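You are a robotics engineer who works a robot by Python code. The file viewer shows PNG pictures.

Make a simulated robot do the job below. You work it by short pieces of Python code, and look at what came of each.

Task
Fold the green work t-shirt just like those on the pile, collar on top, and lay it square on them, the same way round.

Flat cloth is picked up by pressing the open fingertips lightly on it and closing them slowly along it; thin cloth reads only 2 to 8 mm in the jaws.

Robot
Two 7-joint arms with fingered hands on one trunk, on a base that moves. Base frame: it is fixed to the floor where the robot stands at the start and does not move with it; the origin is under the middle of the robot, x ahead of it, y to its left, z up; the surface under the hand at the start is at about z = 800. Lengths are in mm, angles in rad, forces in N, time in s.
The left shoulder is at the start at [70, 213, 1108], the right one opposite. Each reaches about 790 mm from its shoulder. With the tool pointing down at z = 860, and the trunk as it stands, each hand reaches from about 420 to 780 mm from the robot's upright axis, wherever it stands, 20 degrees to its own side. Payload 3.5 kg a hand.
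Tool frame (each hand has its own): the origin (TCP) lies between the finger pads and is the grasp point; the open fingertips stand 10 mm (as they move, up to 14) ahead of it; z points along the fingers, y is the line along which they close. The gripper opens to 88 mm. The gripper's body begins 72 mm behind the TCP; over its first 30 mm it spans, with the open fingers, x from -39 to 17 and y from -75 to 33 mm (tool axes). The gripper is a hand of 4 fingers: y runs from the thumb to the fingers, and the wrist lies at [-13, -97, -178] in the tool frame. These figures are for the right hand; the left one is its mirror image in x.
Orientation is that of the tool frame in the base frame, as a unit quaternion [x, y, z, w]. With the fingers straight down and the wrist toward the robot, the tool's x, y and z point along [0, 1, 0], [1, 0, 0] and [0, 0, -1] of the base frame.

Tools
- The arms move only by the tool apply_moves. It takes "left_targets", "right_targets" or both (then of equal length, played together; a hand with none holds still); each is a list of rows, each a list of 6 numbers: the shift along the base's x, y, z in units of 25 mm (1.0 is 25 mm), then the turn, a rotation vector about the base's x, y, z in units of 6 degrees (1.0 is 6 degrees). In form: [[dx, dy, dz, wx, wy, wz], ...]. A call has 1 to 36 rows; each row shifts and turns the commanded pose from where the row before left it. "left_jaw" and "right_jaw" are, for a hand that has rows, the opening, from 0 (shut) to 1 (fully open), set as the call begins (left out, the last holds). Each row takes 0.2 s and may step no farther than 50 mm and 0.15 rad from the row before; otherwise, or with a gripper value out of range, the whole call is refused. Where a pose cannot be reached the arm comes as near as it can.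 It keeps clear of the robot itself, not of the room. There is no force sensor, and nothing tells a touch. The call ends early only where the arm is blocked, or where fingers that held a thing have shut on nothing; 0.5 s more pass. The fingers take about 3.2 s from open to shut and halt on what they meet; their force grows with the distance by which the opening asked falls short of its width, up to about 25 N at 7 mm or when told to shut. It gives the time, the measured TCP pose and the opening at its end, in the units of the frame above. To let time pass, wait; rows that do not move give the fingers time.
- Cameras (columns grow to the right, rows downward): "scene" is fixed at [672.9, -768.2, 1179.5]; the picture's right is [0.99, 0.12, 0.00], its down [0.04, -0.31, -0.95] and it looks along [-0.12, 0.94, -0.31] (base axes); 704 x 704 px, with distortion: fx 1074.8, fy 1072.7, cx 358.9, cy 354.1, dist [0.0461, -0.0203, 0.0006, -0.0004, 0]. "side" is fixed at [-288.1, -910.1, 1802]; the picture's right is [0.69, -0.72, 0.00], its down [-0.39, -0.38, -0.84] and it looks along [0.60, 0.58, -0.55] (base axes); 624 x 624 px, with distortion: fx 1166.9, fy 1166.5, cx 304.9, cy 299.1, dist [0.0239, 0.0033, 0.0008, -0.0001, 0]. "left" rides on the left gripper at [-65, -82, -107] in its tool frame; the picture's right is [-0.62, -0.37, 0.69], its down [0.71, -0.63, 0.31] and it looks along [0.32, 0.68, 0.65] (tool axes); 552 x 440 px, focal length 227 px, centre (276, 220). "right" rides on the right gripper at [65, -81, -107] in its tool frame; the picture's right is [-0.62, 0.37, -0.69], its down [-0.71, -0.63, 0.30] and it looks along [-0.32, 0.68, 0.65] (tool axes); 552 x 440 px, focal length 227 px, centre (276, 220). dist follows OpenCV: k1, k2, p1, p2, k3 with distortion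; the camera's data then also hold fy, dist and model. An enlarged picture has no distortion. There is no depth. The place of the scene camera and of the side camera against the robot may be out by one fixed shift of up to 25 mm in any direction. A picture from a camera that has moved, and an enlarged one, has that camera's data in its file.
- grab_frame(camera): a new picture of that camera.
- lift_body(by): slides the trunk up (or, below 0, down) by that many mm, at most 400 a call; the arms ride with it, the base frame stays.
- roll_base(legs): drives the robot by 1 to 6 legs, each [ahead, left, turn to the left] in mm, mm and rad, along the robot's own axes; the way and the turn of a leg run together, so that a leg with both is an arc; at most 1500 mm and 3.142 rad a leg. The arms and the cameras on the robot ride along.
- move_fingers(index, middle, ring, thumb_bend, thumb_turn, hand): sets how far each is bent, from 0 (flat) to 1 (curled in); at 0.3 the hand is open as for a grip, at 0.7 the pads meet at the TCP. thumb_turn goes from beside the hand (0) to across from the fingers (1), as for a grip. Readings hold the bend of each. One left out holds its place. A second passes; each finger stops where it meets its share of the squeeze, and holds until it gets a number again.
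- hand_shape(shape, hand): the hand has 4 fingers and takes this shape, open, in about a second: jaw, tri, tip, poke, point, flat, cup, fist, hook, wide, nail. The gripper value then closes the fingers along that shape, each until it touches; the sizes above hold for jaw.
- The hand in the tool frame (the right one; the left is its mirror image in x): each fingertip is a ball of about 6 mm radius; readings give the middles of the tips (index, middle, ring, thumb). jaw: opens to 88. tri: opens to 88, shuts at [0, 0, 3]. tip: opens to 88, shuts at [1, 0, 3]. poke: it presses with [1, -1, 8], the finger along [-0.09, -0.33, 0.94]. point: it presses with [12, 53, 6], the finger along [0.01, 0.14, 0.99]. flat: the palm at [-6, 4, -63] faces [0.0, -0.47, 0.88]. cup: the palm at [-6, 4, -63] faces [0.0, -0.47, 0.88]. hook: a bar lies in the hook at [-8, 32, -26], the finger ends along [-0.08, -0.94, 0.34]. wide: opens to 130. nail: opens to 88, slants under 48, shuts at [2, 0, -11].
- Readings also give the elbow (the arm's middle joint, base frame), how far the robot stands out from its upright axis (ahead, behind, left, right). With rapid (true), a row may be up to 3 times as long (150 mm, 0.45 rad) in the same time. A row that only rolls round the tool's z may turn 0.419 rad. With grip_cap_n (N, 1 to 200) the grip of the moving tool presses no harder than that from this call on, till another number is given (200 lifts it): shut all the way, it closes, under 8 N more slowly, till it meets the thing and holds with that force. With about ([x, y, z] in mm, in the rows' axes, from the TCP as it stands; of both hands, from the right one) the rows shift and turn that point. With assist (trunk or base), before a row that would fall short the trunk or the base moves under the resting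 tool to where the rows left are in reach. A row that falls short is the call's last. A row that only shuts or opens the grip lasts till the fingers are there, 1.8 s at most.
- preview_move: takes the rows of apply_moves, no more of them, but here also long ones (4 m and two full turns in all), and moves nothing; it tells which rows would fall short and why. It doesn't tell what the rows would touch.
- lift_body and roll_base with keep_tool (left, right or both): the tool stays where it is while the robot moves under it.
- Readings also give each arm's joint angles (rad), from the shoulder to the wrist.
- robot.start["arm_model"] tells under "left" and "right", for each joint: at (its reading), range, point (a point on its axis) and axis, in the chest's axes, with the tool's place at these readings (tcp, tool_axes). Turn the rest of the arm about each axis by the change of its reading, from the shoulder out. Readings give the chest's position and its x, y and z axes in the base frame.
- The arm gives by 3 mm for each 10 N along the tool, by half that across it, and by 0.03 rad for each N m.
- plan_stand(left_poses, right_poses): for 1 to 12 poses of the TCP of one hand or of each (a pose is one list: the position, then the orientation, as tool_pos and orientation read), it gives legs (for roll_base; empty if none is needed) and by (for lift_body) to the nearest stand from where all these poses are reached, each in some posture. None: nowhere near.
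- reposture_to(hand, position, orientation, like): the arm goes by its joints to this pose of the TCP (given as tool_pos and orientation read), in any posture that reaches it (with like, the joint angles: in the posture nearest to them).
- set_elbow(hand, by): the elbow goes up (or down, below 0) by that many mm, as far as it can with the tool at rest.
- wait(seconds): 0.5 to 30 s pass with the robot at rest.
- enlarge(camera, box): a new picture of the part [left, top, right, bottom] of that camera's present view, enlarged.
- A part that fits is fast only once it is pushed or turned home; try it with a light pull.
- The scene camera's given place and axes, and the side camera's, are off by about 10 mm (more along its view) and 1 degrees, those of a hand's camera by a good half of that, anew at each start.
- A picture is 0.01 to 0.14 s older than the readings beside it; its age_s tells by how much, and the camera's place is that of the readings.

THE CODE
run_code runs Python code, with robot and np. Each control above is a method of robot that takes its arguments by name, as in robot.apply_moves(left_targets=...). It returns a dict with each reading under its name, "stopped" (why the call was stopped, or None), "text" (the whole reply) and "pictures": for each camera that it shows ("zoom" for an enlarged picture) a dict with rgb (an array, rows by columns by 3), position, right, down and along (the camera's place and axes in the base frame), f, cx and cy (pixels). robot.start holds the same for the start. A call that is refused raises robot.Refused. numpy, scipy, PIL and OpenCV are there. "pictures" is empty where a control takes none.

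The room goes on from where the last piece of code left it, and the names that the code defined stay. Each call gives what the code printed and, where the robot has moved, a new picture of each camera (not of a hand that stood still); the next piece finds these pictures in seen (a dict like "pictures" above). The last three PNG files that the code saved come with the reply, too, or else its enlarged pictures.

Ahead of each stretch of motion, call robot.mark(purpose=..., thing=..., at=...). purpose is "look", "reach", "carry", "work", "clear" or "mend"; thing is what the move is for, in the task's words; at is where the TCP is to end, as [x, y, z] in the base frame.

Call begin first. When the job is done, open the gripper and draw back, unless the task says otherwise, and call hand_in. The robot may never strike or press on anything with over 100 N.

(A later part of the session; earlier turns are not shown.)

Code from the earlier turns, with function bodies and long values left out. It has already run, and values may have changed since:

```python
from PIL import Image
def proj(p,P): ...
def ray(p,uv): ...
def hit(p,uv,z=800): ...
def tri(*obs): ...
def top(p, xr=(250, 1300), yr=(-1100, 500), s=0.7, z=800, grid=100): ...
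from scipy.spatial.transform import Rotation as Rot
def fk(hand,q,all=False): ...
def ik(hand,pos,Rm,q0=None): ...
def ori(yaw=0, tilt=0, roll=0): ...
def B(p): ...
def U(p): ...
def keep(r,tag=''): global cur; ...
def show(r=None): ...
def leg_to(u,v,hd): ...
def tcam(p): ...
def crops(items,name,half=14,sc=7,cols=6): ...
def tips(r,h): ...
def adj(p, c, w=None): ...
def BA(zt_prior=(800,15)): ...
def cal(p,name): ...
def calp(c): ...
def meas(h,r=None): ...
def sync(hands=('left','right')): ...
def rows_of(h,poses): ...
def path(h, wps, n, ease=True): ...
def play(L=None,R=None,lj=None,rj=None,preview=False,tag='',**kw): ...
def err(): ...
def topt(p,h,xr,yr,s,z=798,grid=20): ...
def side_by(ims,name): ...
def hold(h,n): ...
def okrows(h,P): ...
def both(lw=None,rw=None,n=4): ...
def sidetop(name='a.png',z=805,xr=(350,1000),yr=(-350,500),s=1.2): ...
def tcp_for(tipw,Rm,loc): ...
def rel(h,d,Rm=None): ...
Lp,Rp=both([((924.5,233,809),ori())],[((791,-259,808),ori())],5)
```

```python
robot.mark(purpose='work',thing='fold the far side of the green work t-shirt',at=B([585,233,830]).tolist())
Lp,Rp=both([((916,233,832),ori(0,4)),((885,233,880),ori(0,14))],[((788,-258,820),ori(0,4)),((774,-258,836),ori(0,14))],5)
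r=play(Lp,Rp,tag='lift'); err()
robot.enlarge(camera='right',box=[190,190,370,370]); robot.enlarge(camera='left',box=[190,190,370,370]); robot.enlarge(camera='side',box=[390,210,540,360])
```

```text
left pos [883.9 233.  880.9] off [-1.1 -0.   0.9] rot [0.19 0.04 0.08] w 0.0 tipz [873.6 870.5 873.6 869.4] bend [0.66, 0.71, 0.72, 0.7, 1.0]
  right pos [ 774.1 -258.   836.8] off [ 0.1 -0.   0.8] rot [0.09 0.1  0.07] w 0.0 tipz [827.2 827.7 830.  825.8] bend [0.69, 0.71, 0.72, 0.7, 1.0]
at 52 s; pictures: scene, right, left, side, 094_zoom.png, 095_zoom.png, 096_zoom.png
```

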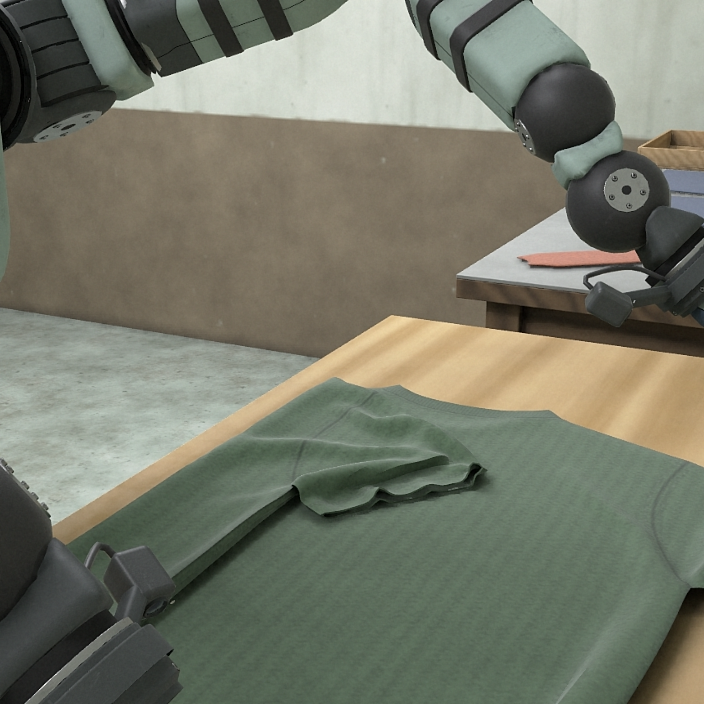

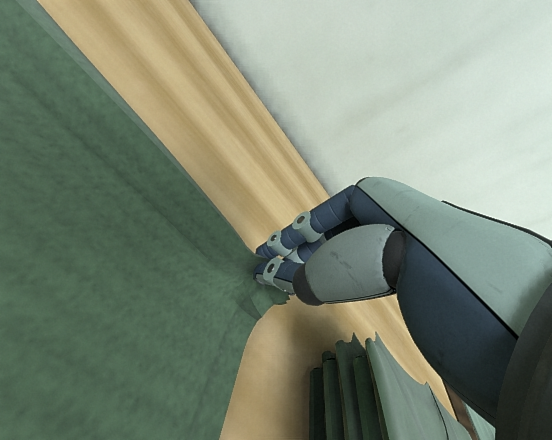

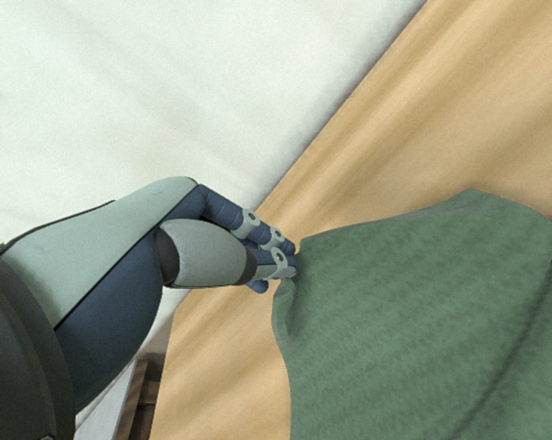

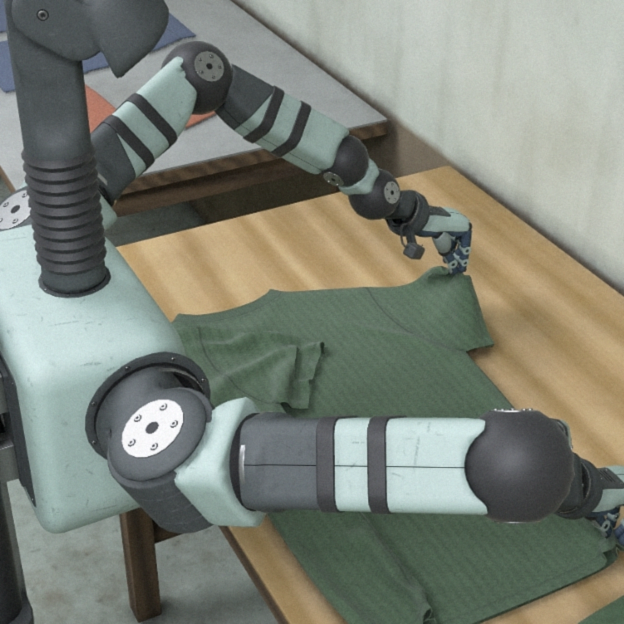

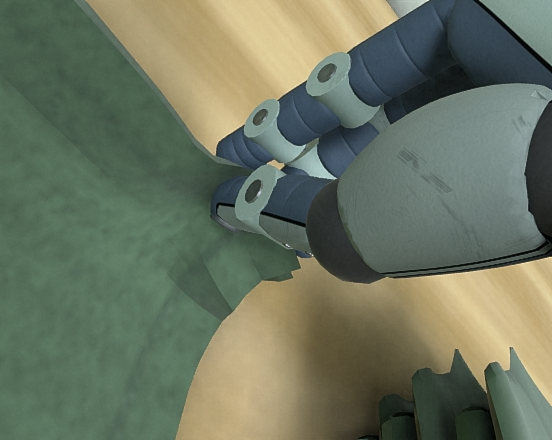

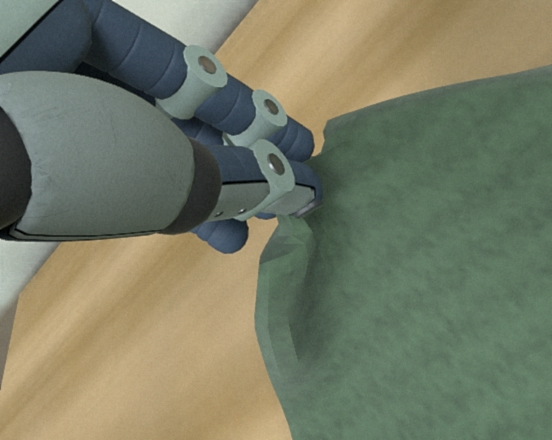

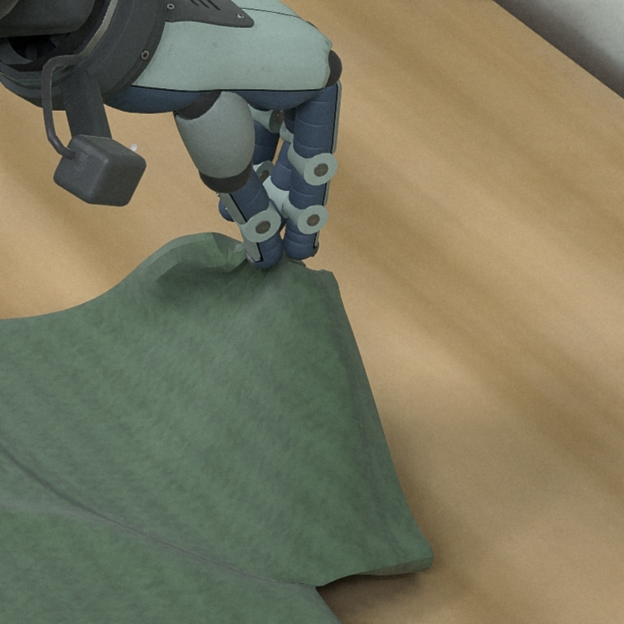

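```python
Lp,Rp=both([((825,235,938),ori(0,22)),((745,237,962),ori(0,26)),((655,236,925),ori(0,22)),((600,234,858),ori(0,12))],[((762,-259,845),ori(0,24)),((745,-260,851),ori(0,32)),((728,-260,848),ori(0,36)),((716,-259,838),ori(0,38))],16)
pv=play(Lp,Rp,preview=True)
if 'every row' in pv['text']:
    r=play(Lp,Rp,tag='farover'); err(); sidetop(z=806)
```

```text
left hand would fall short: row 11, 12, 13, 14 (row 11: joint 4 at its end (1 is at the shoulder); short by 13.0 mm and 0.0 rad; the last pose is in reach with the trunk moved by 50.0 mm; with assist the robot looks for a place from which the rows are in reach)
left fingertips at the last pose, as now bent (base frame): [[647.0, 18.0, 855.0], [647.0, 34.0, 854.0], [649.0, 48.0, 857.0], [639.0, 26.0, 853.0]]
right fingertips at the last pose, as now bent (base frame): [[599.0, -474.0, 837.0], [592.0, -489.0, 836.0], [584.0, -499.0, 836.0], [589.0, -477.0, 831.0]]
at 52 s; pictures: scene, side
```

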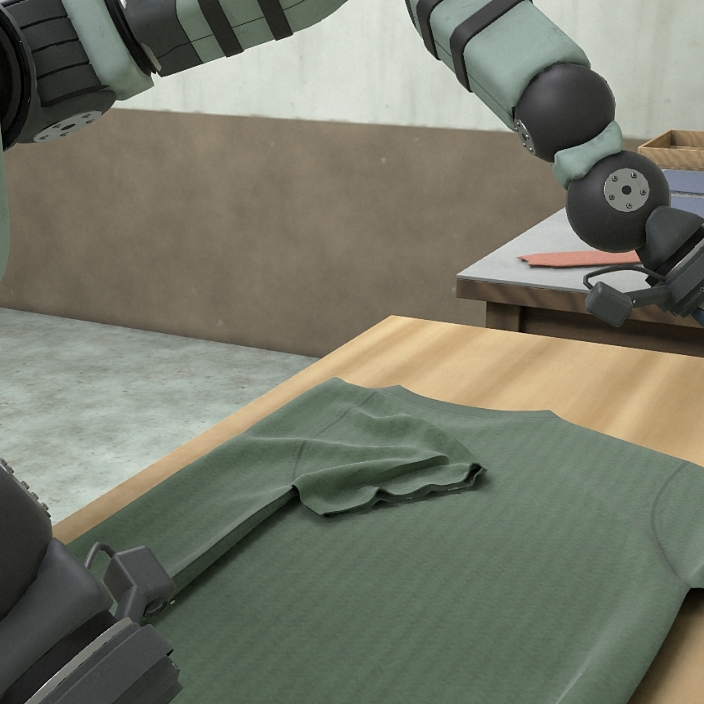

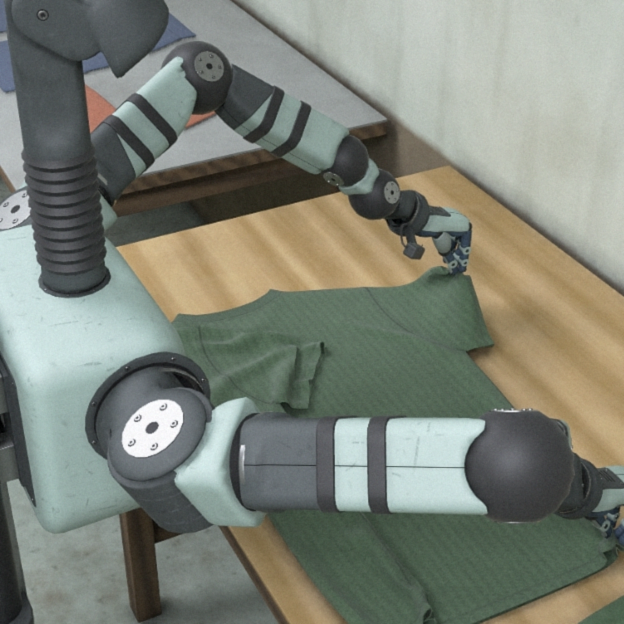

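```python
Lp,Rp=both([((825,235,938),ori(0,22)),((745,237,962),ori(0,28))],[((762,-259,845),ori(0,24)),((745,-260,851),ori(0,32))],8)
r=play(Lp,Rp,tag='farup'); err()
r=keep(robot.roll_base(legs=[leg_to(100,-5,0)],keep_tool='both'),'base4'); err(); sync(); show()
sidetop(z=806)
```

```text
left pos [744.8 236.8 961.9] off [-0.2 -0.2 -0.1] rot [-0.05  0.14  0.29] w 0.0 tipz [954.7 952.7 954.2 949.6] bend [0.66, 0.72, 0.72, 0.7, 1.0]
  right pos [ 745.7 -259.8  851. ] off [0.7 0.2 0. ] rot [-0.07 -0.05  0.1 ] w 0.0 tipz [842.4 842.5 843.6 838.6] bend [0.69, 0.71, 0.72, 0.7, 1.0]
  left pos [745.9 237.2 961.3] off [ 0.9  0.2 -0.7] rot [-0.08  0.19  0.03] w 0.0 tipz [954.1 952.1 953.6 949. ] bend [0.66, 0.72, 0.72, 0.7, 1.0]
  right pos [ 747.2 -259.3  849.8] off [ 2.2  0.7 -1.2] rot [-0.17  0.09 -0.26] w 0.0 tipz [841.2 841.3 842.4 837.4] bend [0.69, 0.71, 0.72, 0.7, 1.0]
t 57.6 stopped None base uv [104.  -7.] hd -0.2 chest z 1107.1 out [670.0, 260.0, 460.0, 480.0]
  left [745.9 237.2 961.3] zdir [ 0.467 -0.001 -0.885] ydir [0.885 0.001 0.467] w 0.0 q [2.295, 0.651, 0.496, 1.827, 0.272, 0.574, -0.618]
  right [ 747.2 -259.3  849.8] zdir [ 0.529 -0.005 -0.849] ydir [ 0.849 -0.002  0.529] w 0.0 q [1.847, 0.754, 0.618, 1.71, -0.143, 0.763, -1.033]
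at 58 s; pictures: scene, right, left, side, a.png
```

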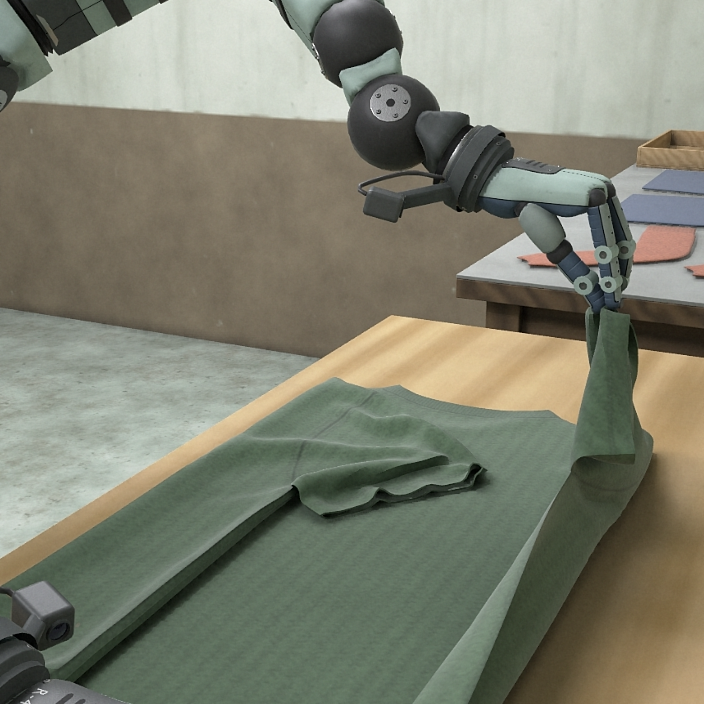

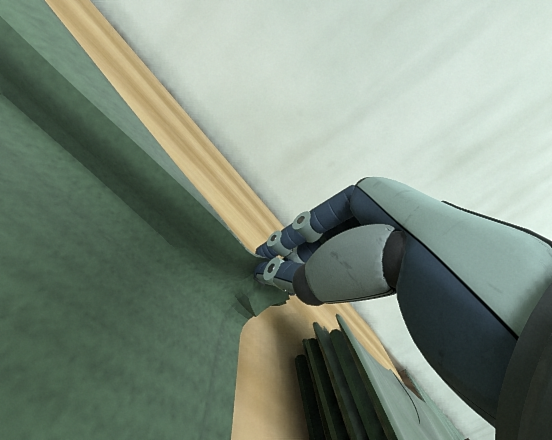

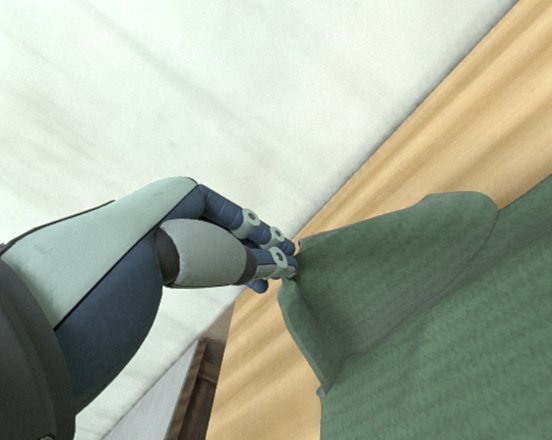

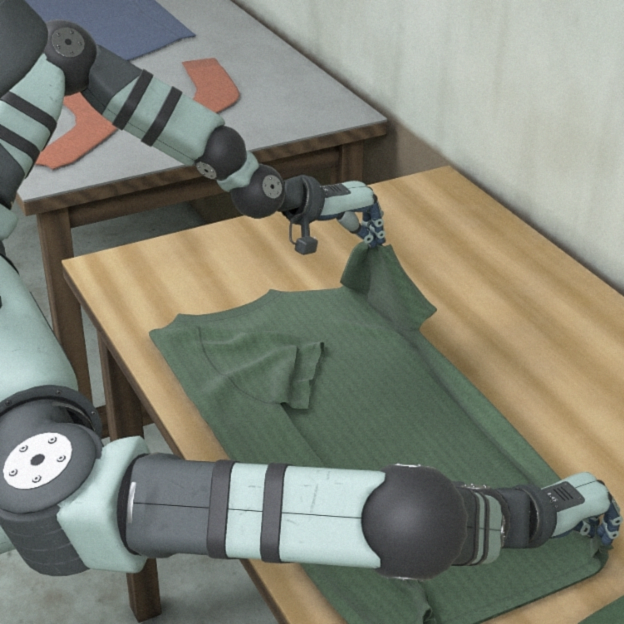

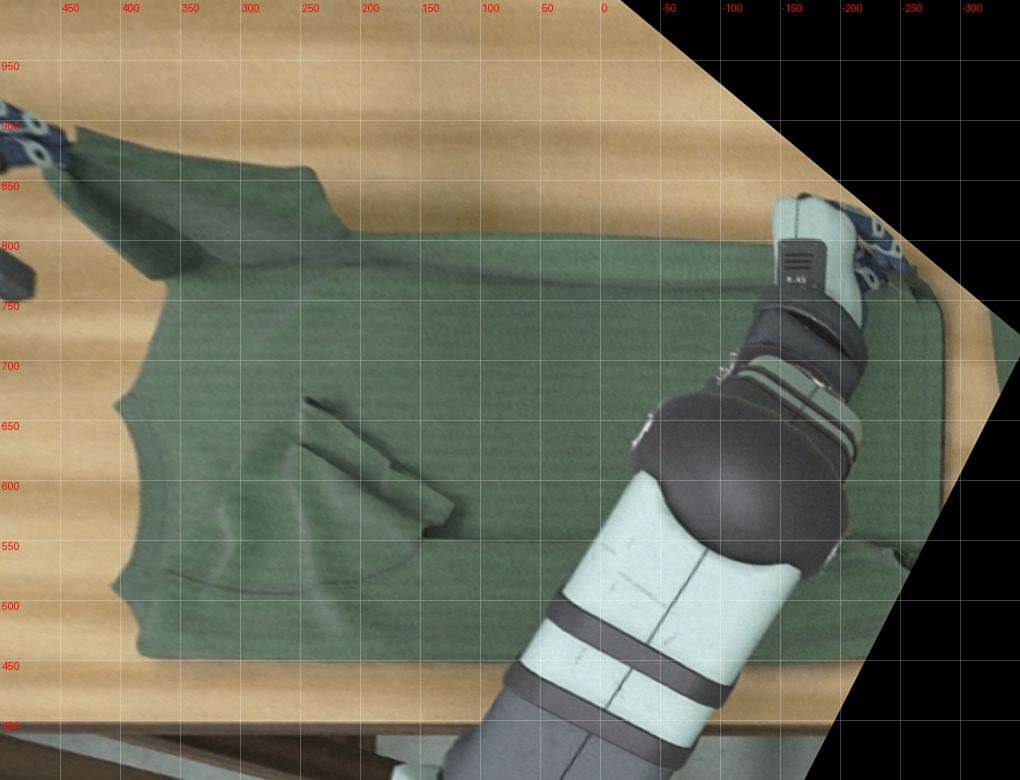

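```python
Lp,Rp=both([((660,237,928),ori(0,32)),((596,235,856),ori(0,32))],[((726,-260,850),ori(0,37)),((704,-259,838),ori(0,40))],9)
pv=play(Lp,Rp,preview=True)
if 'every row' in pv['text']:
    r=play(Lp,Rp,tag='farover'); err()
    side_by([top(cal(robot.grab_frame(camera='side')['pictures']['side'],'side'),(400,850),(-350,450),1.2,806,50)],'a.png')
    top(cal(robot.grab_frame(camera='scene')['pictures']['scene'],'scene'),(400,850),(-350,450),1.2,804,50).save('b.png')
```

```text
every row is in reach
left fingertips at the last pose, as now bent (base frame): [[645.0, 20.0, 856.0], [644.0, 37.0, 853.0], [646.0, 51.0, 855.0], [637.0, 28.0, 851.0]]
right fingertips at the last pose, as now bent (base frame): [[587.0, -470.0, 838.0], [579.0, -485.0, 837.0], [572.0, -495.0, 837.0], [577.0, -473.0, 832.0]]
  left pos [595.8 235.5 857.1] off [-0.2  0.5  1.1] rot [-0.2  -0.09 -0.04] w 0.0 tipz [850.5 848.  849.3 844.7] bend [0.66, 0.72, 0.72, 0.7, 1.0]
  right pos [ 703.9 -258.8  838.2] off [-0.1  0.2  0.2] rot [0.18 0.2  0.1 ] w 0.0 tipz [830.1 830.  830.4 825.4] bend [0.69, 0.71, 0.72, 0.7, 1.0]
at 60 s; pictures: scene, right, left, side, a.png, b.png
```

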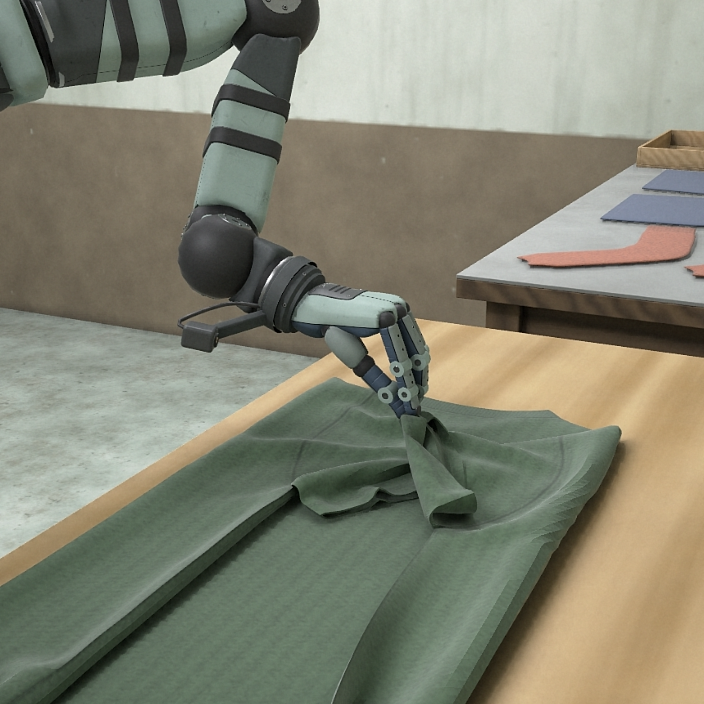

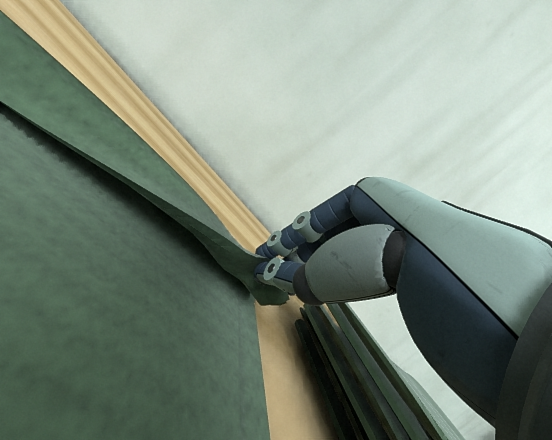

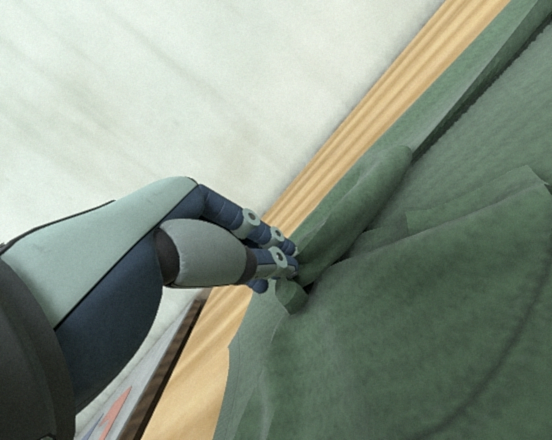

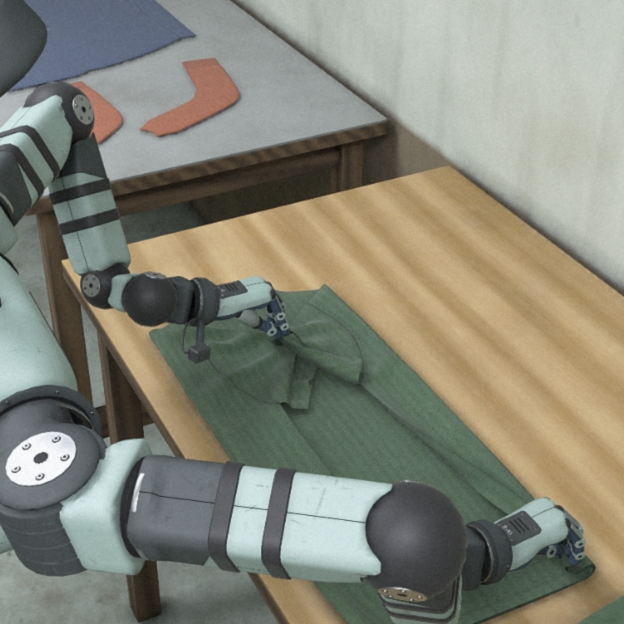

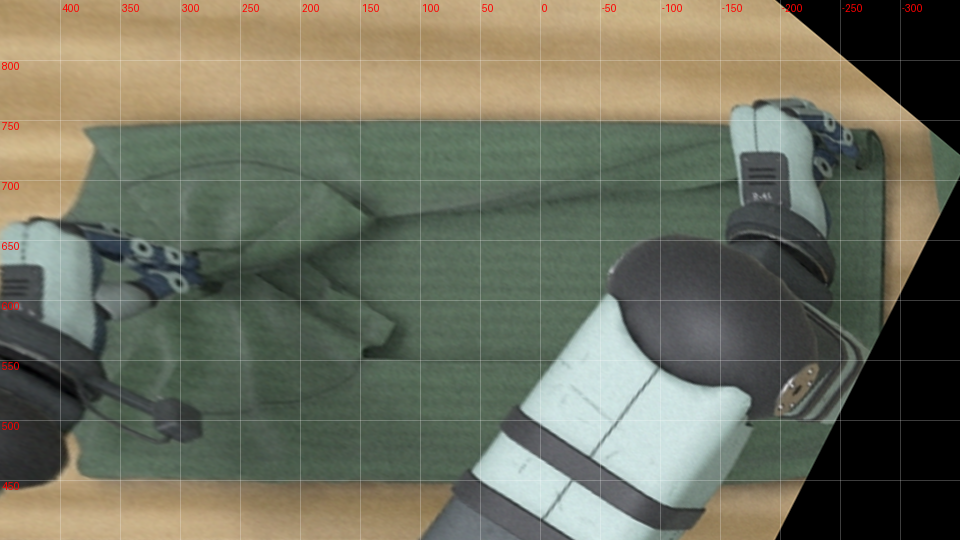

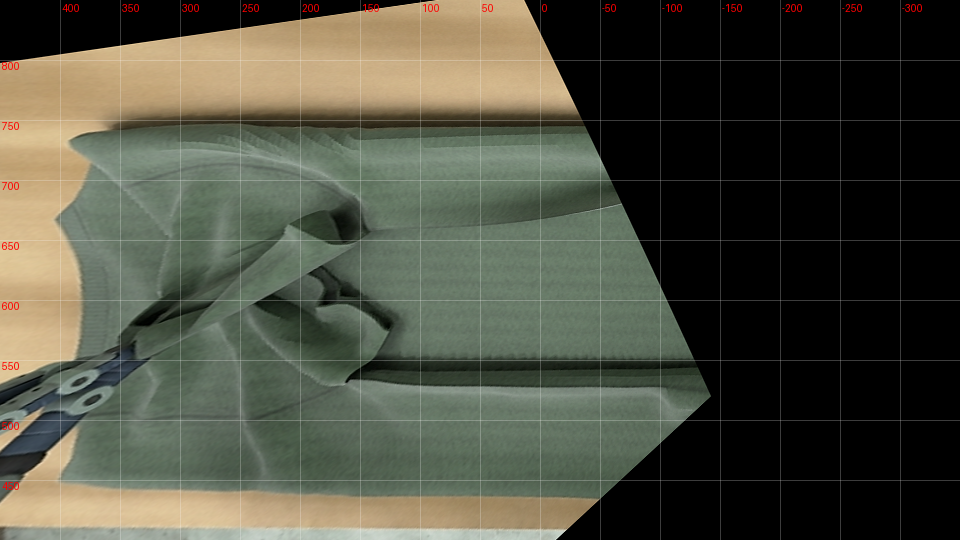

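```python
Lp,Rp=both([((570,238,840),ori(0,32))],[((682,-260,832),ori(0,40))],4)
r=play(Lp,Rp,tag='farover2'); err()
top(cal(robot.grab_frame(camera='side')['pictures']['side'],'side'),(400,850),(-350,450),1.2,806,50).save('a.png')
```

```text
left pos [569.7 238.5 841.3] off [-0.3  0.5  1.3] rot [ 0.08  0.05 -0.19] w 0.0 tipz [834.6 832.2 833.6 828.9] bend [0.66, 0.72, 0.72, 0.7, 1.0]
  right pos [ 680.3 -259.7  832.8] off [-1.7  0.3  0.8] rot [0.03 0.17 0.04] w 0.0 tipz [824.7 824.6 825.1 820. ] bend [0.69, 0.71, 0.72, 0.7, 1.0]
at 63 s; pictures: scene, right, left, side, a.png
```

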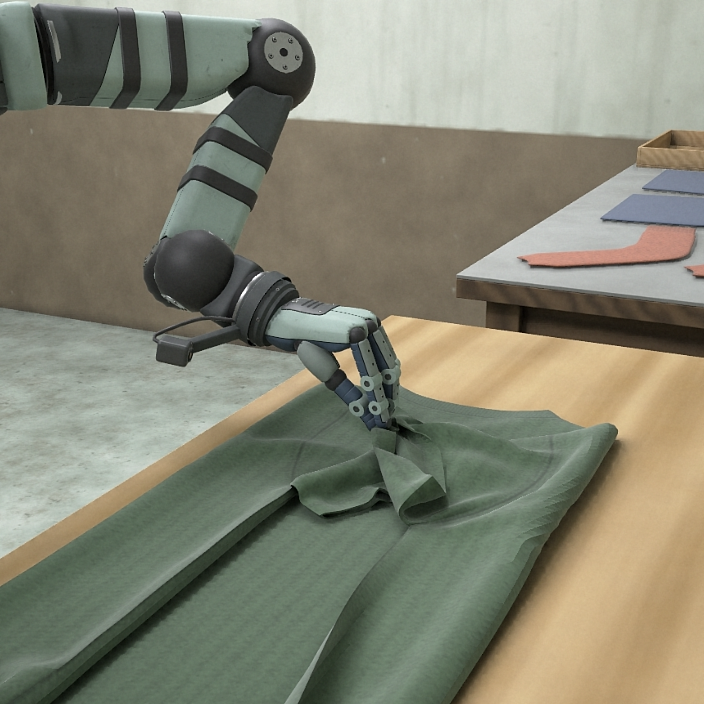

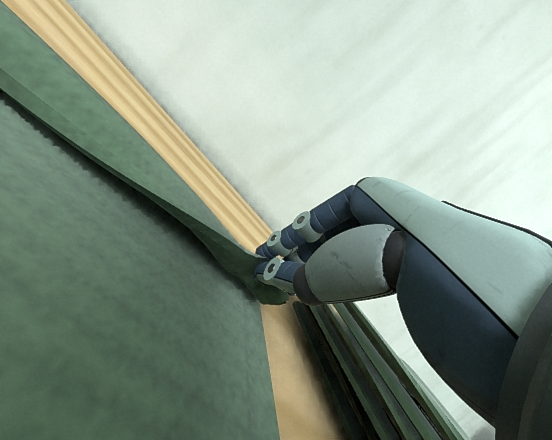

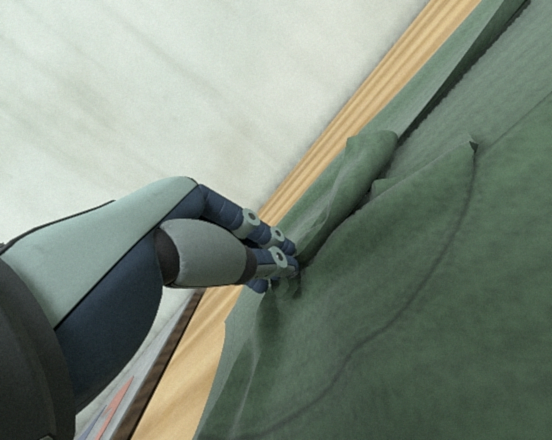

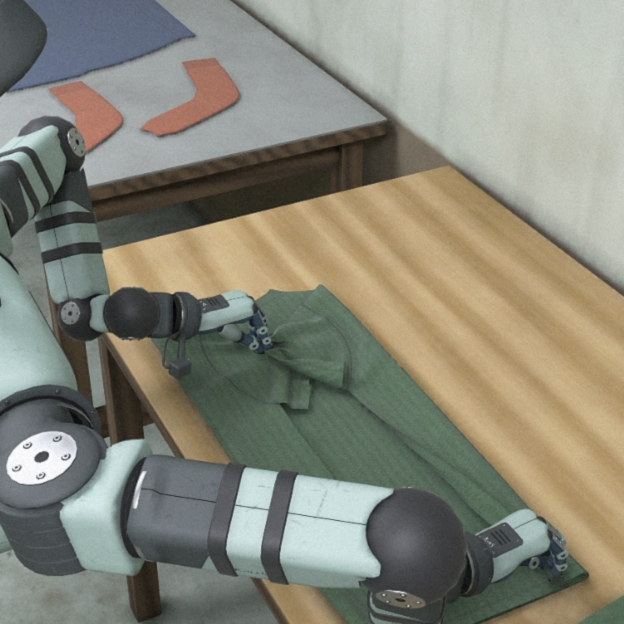

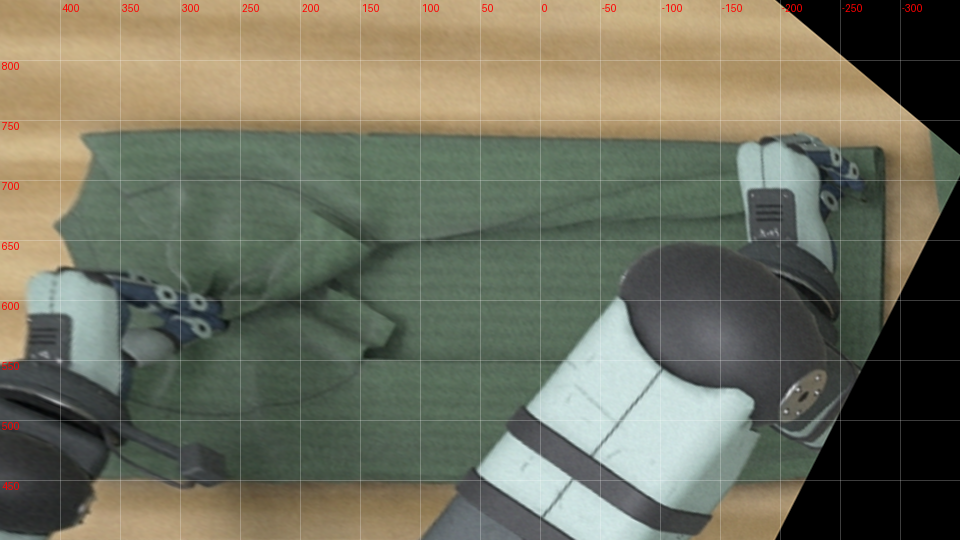

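```python
Lp,Rp=both([((554,243,838),ori(0,26))],[rel('right',(0,0,0))],3)
r=play(Lp,Rp,tag='farover3'); err()
robot.mark(purpose='clear',thing='far flap of the green work t-shirt',at=B([600,200,875]).tolist())
r=play(hold('left',1),hold('right',1),lj=0.2,rj=0.2,tag='open'); err()
RB=ori(0,-15); loc6L=(9,33,3.5);loc6R=(-9,33,3.5)
Lp,Rp=both([((552,243,858),ori(0,14)),(tcp_for((640,190,868),RB,loc6L),RB)],[((676,-259,846),ori(0,22)),(tcp_for((712,-218,852),RB,loc6R),RB)],9)
r=play(Lp,Rp,lj=0.6,rj=0.6,tag='rel'); err()
top(cal(robot.grab_frame(camera='side')['pictures']['side'],'side'),(400,850),(-350,450),1.2,806,50).save('a.png')
Image.fromarray(robot.enlarge(camera='scene',box=[270,360,630,704])['pictures']['zoom']['rgb']).save('b.png')
```

```text
left pos [553.8 243.2 838.8] off [-0.2  0.2  0.8] rot [-0.03 -0.11  0.03] w 0.0 tipz [831.3 829.6 831.1 826.6] bend [0.66, 0.72, 0.72, 0.7, 1.0]
  right pos [ 680.3 -259.8  832.8] off [-1.7  0.2  0.8] rot [0.18 0.2  0.1 ] w 0.0 tipz [824.7 824.6 825.  820. ] bend [0.69, 0.71, 0.72, 0.7, 1.0]
  left pos [553.7 243.  838.9] off [-0.3  0.   0.9] rot [ 0.15 -0.09 -0.03] w 19.2 tipz [836.5 837.3 839.2 823.5] bend [0.62, 0.62, 0.62, 0.61, 1.0]
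  right pos [ 680.3 -259.8  832.9] off [-1.7  0.2  0.9] rot [0.03 0.17 0.04] w 18.4 tipz [834.4 834.3 837.1 815.2] bend [0.62, 0.62, 0.62, 0.62, 1.0]
  left pos [608.4 180.9 880.2] off [-0.6 -0.1  0.3] rot [-0.01 -0.01  0.2 ] w 51.4 tipz [862.  863.2 864.6 880.5] bend [0.46, 0.46, 0.46, 0.48, 1.0]
  right pos [ 679.8 -208.8  864.5] off [-1.2  0.2  0.6] rot [ 0.22 -0.05  0.01] w 51.7 tipz [846.5 847.2 849.7 864.8] bend [0.46, 0.46, 0.46, 0.48, 1.0]
at 74 s; pictures: scene, right, left, side, a.png, b.png
```

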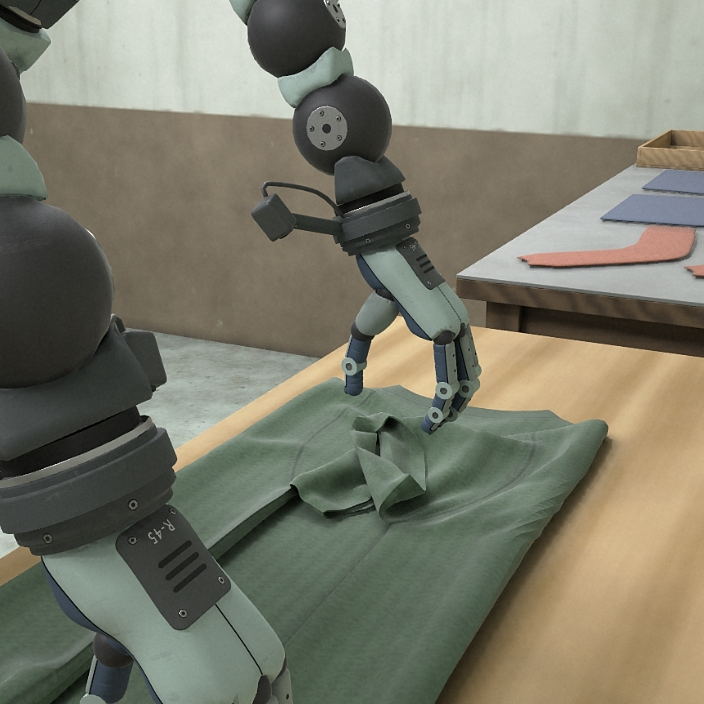

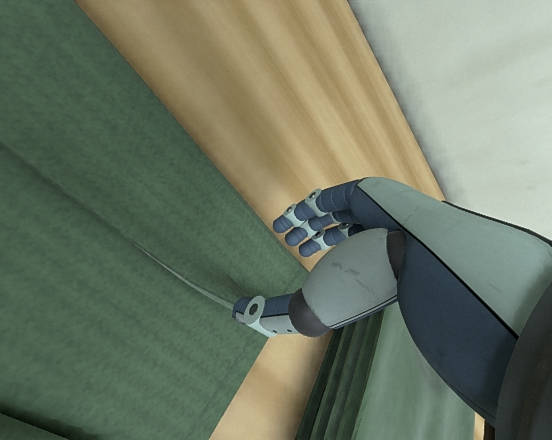

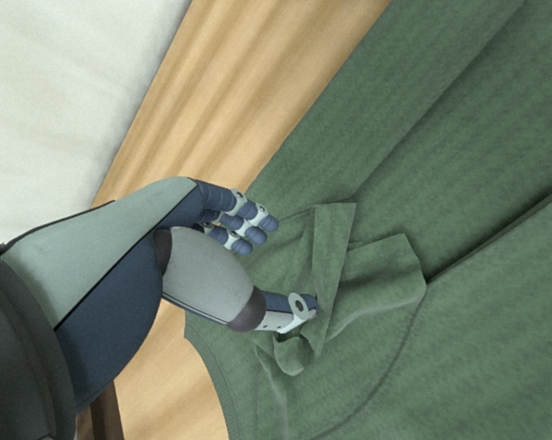

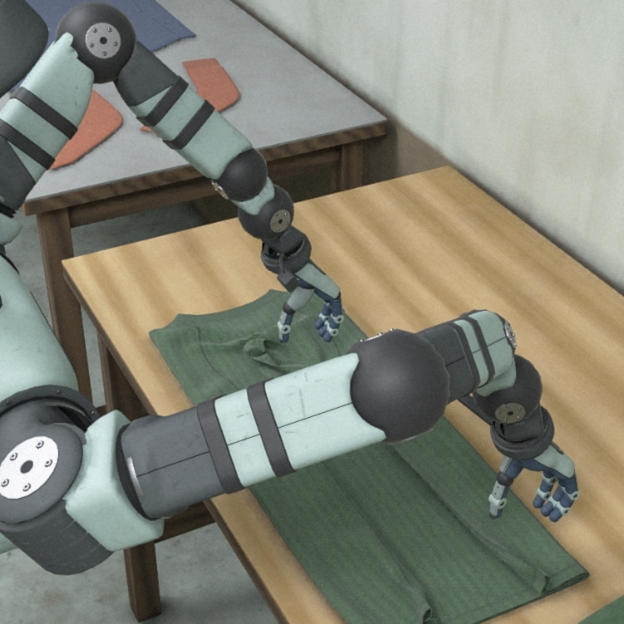

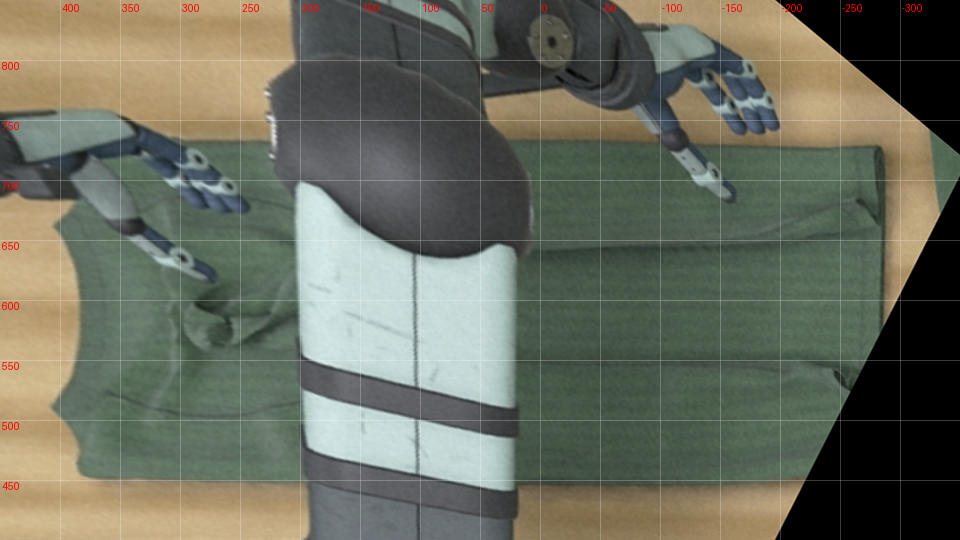

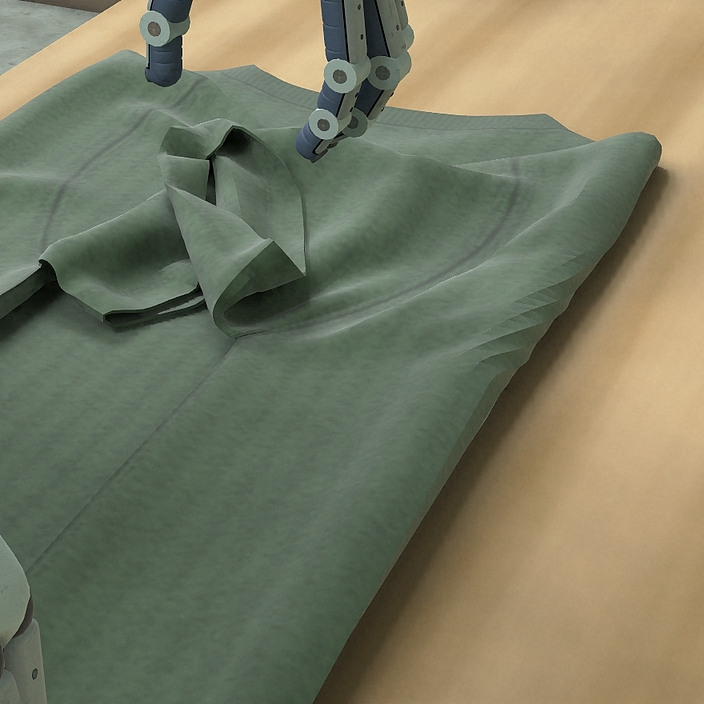

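```python
P4=dict(seen)
za=robot.enlarge(camera='scene',box=[310,390,470,550])['pictures']['zoom']
zb=robot.enlarge(camera='left',box=[220,180,440,400])['pictures']['zoom']
side_by([Image.fromarray(za['rgb']),Image.fromarray(zb['rgb'])],'a.png')
side_by([topt(cal(P4['left'],'left'),'left',(480,760),(80,340),2.4,818,20),topt(cal(P4['right'],'right'),'right',(500,780),(-320,-80),2.4,808,20)],'b.png')
A_=cal(P4['scene'],'scene');B_=cal(P4['left'],'left')
print(tri((A_,(426,493)),(B_,(316,205))),tri((A_,(381,518)),(B_,(356,203))))
```

```text
(array([646.42465177, 148.39613227, 825.32658342]), [np.float64(2.2198364029828763), np.float64(2.21983640298301)]) (array([624.31846167, 123.65542676, 813.1478948 ]), [np.float64(0.10281066664108986), np.float64(0.10281066664108365)])
at 74 s; pictures: a.png, b.png
```

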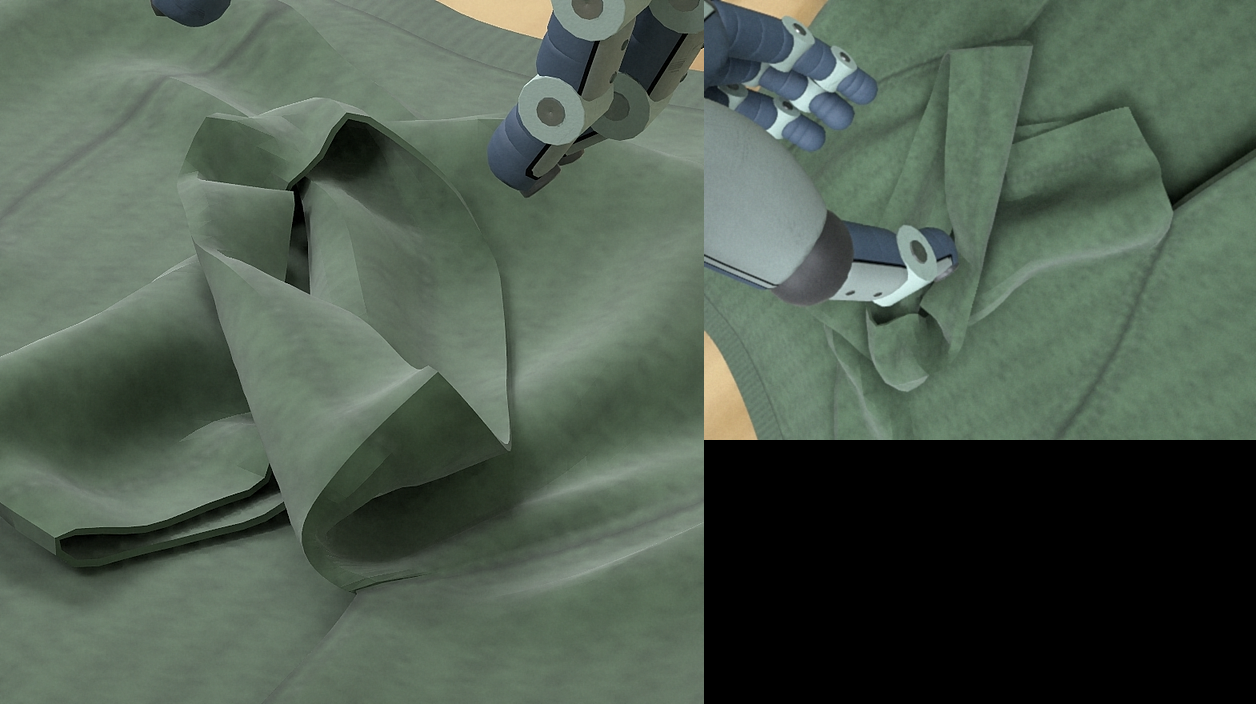

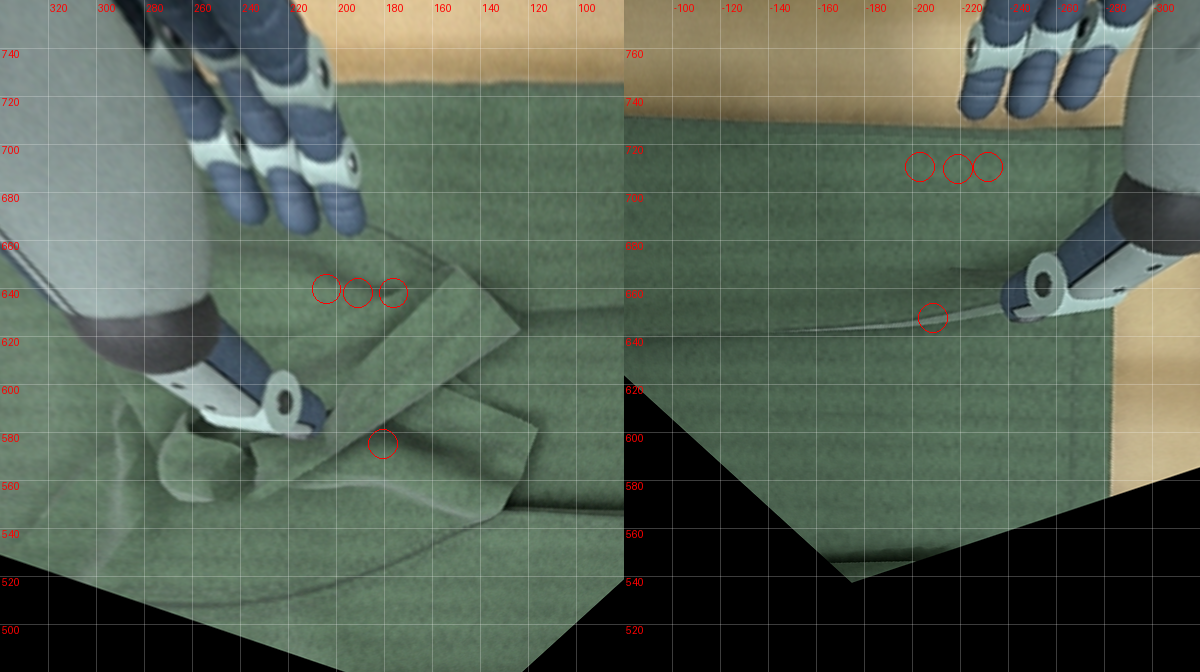

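```python
RBl=Rot.from_euler('z',15,degrees=True).as_matrix()@ori(0,-15)
Lw=[(tcp_for(p,RBl,loc6L),RBl) for p in ((668,213,842),(664,213,822),(640,207,820),(590,194,821),(556,185,824))]
Rw=[(tcp_for(p,RB,loc6R),RB) for p in ((706,-255,836),(700,-260,818),(688,-260,816.5),(665,-260,816),(648,-260,816))]
Lp,Rp=both(Lw,Rw,14)
pv=play(Lp,Rp,preview=True)
if 'every row' in pv['text']:
    robot.mark(purpose='work',thing='smooth the far sleeve of the green work t-shirt',at=B(Lw[-1][0]).tolist())
    r=play(Lp,Rp,tag='brush3'); err()
    top(cal(robot.grab_frame(camera='side')['pictures']['side'],'side'),(400,850),(-350,450),1.2,806,50).save('a.png')
    Image.fromarray(robot.enlarge(camera='scene',box=[240,360,500,580])['pictures']['zoom']['rgb']).save('b.png')
```

```text
every row is in reach
left fingertips at the last pose, as now bent (base frame): [[583.0, -20.0, 825.0], [584.0, -6.0, 825.0], [587.0, 8.0, 827.0], [521.0, -11.0, 843.0]]
right fingertips at the last pose, as now bent (base frame): [[530.0, -442.0, 817.0], [526.0, -457.0, 817.0], [522.0, -469.0, 820.0], [470.0, -427.0, 835.0]]
  left pos [527.5 168.  836.7] off [-0.9 -0.3  0.8] rot [ 0.23 -0.05 -0.03] w 51.4 tipz [818.6 819.7 821.2 837. ] bend [0.46, 0.46, 0.46, 0.48, 1.0]
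  right pos [ 615.3 -251.8  828.7] off [-1.7 -0.8  0.8] rot [ 0.25 -0.21  0.  ] w 51.7 tipz [810.8 811.5 814.  828.9] bend [0.46, 0.46, 0.46, 0.48, 1.0]
at 77 s; pictures: scene, right, left, side, a.png, b.png
```

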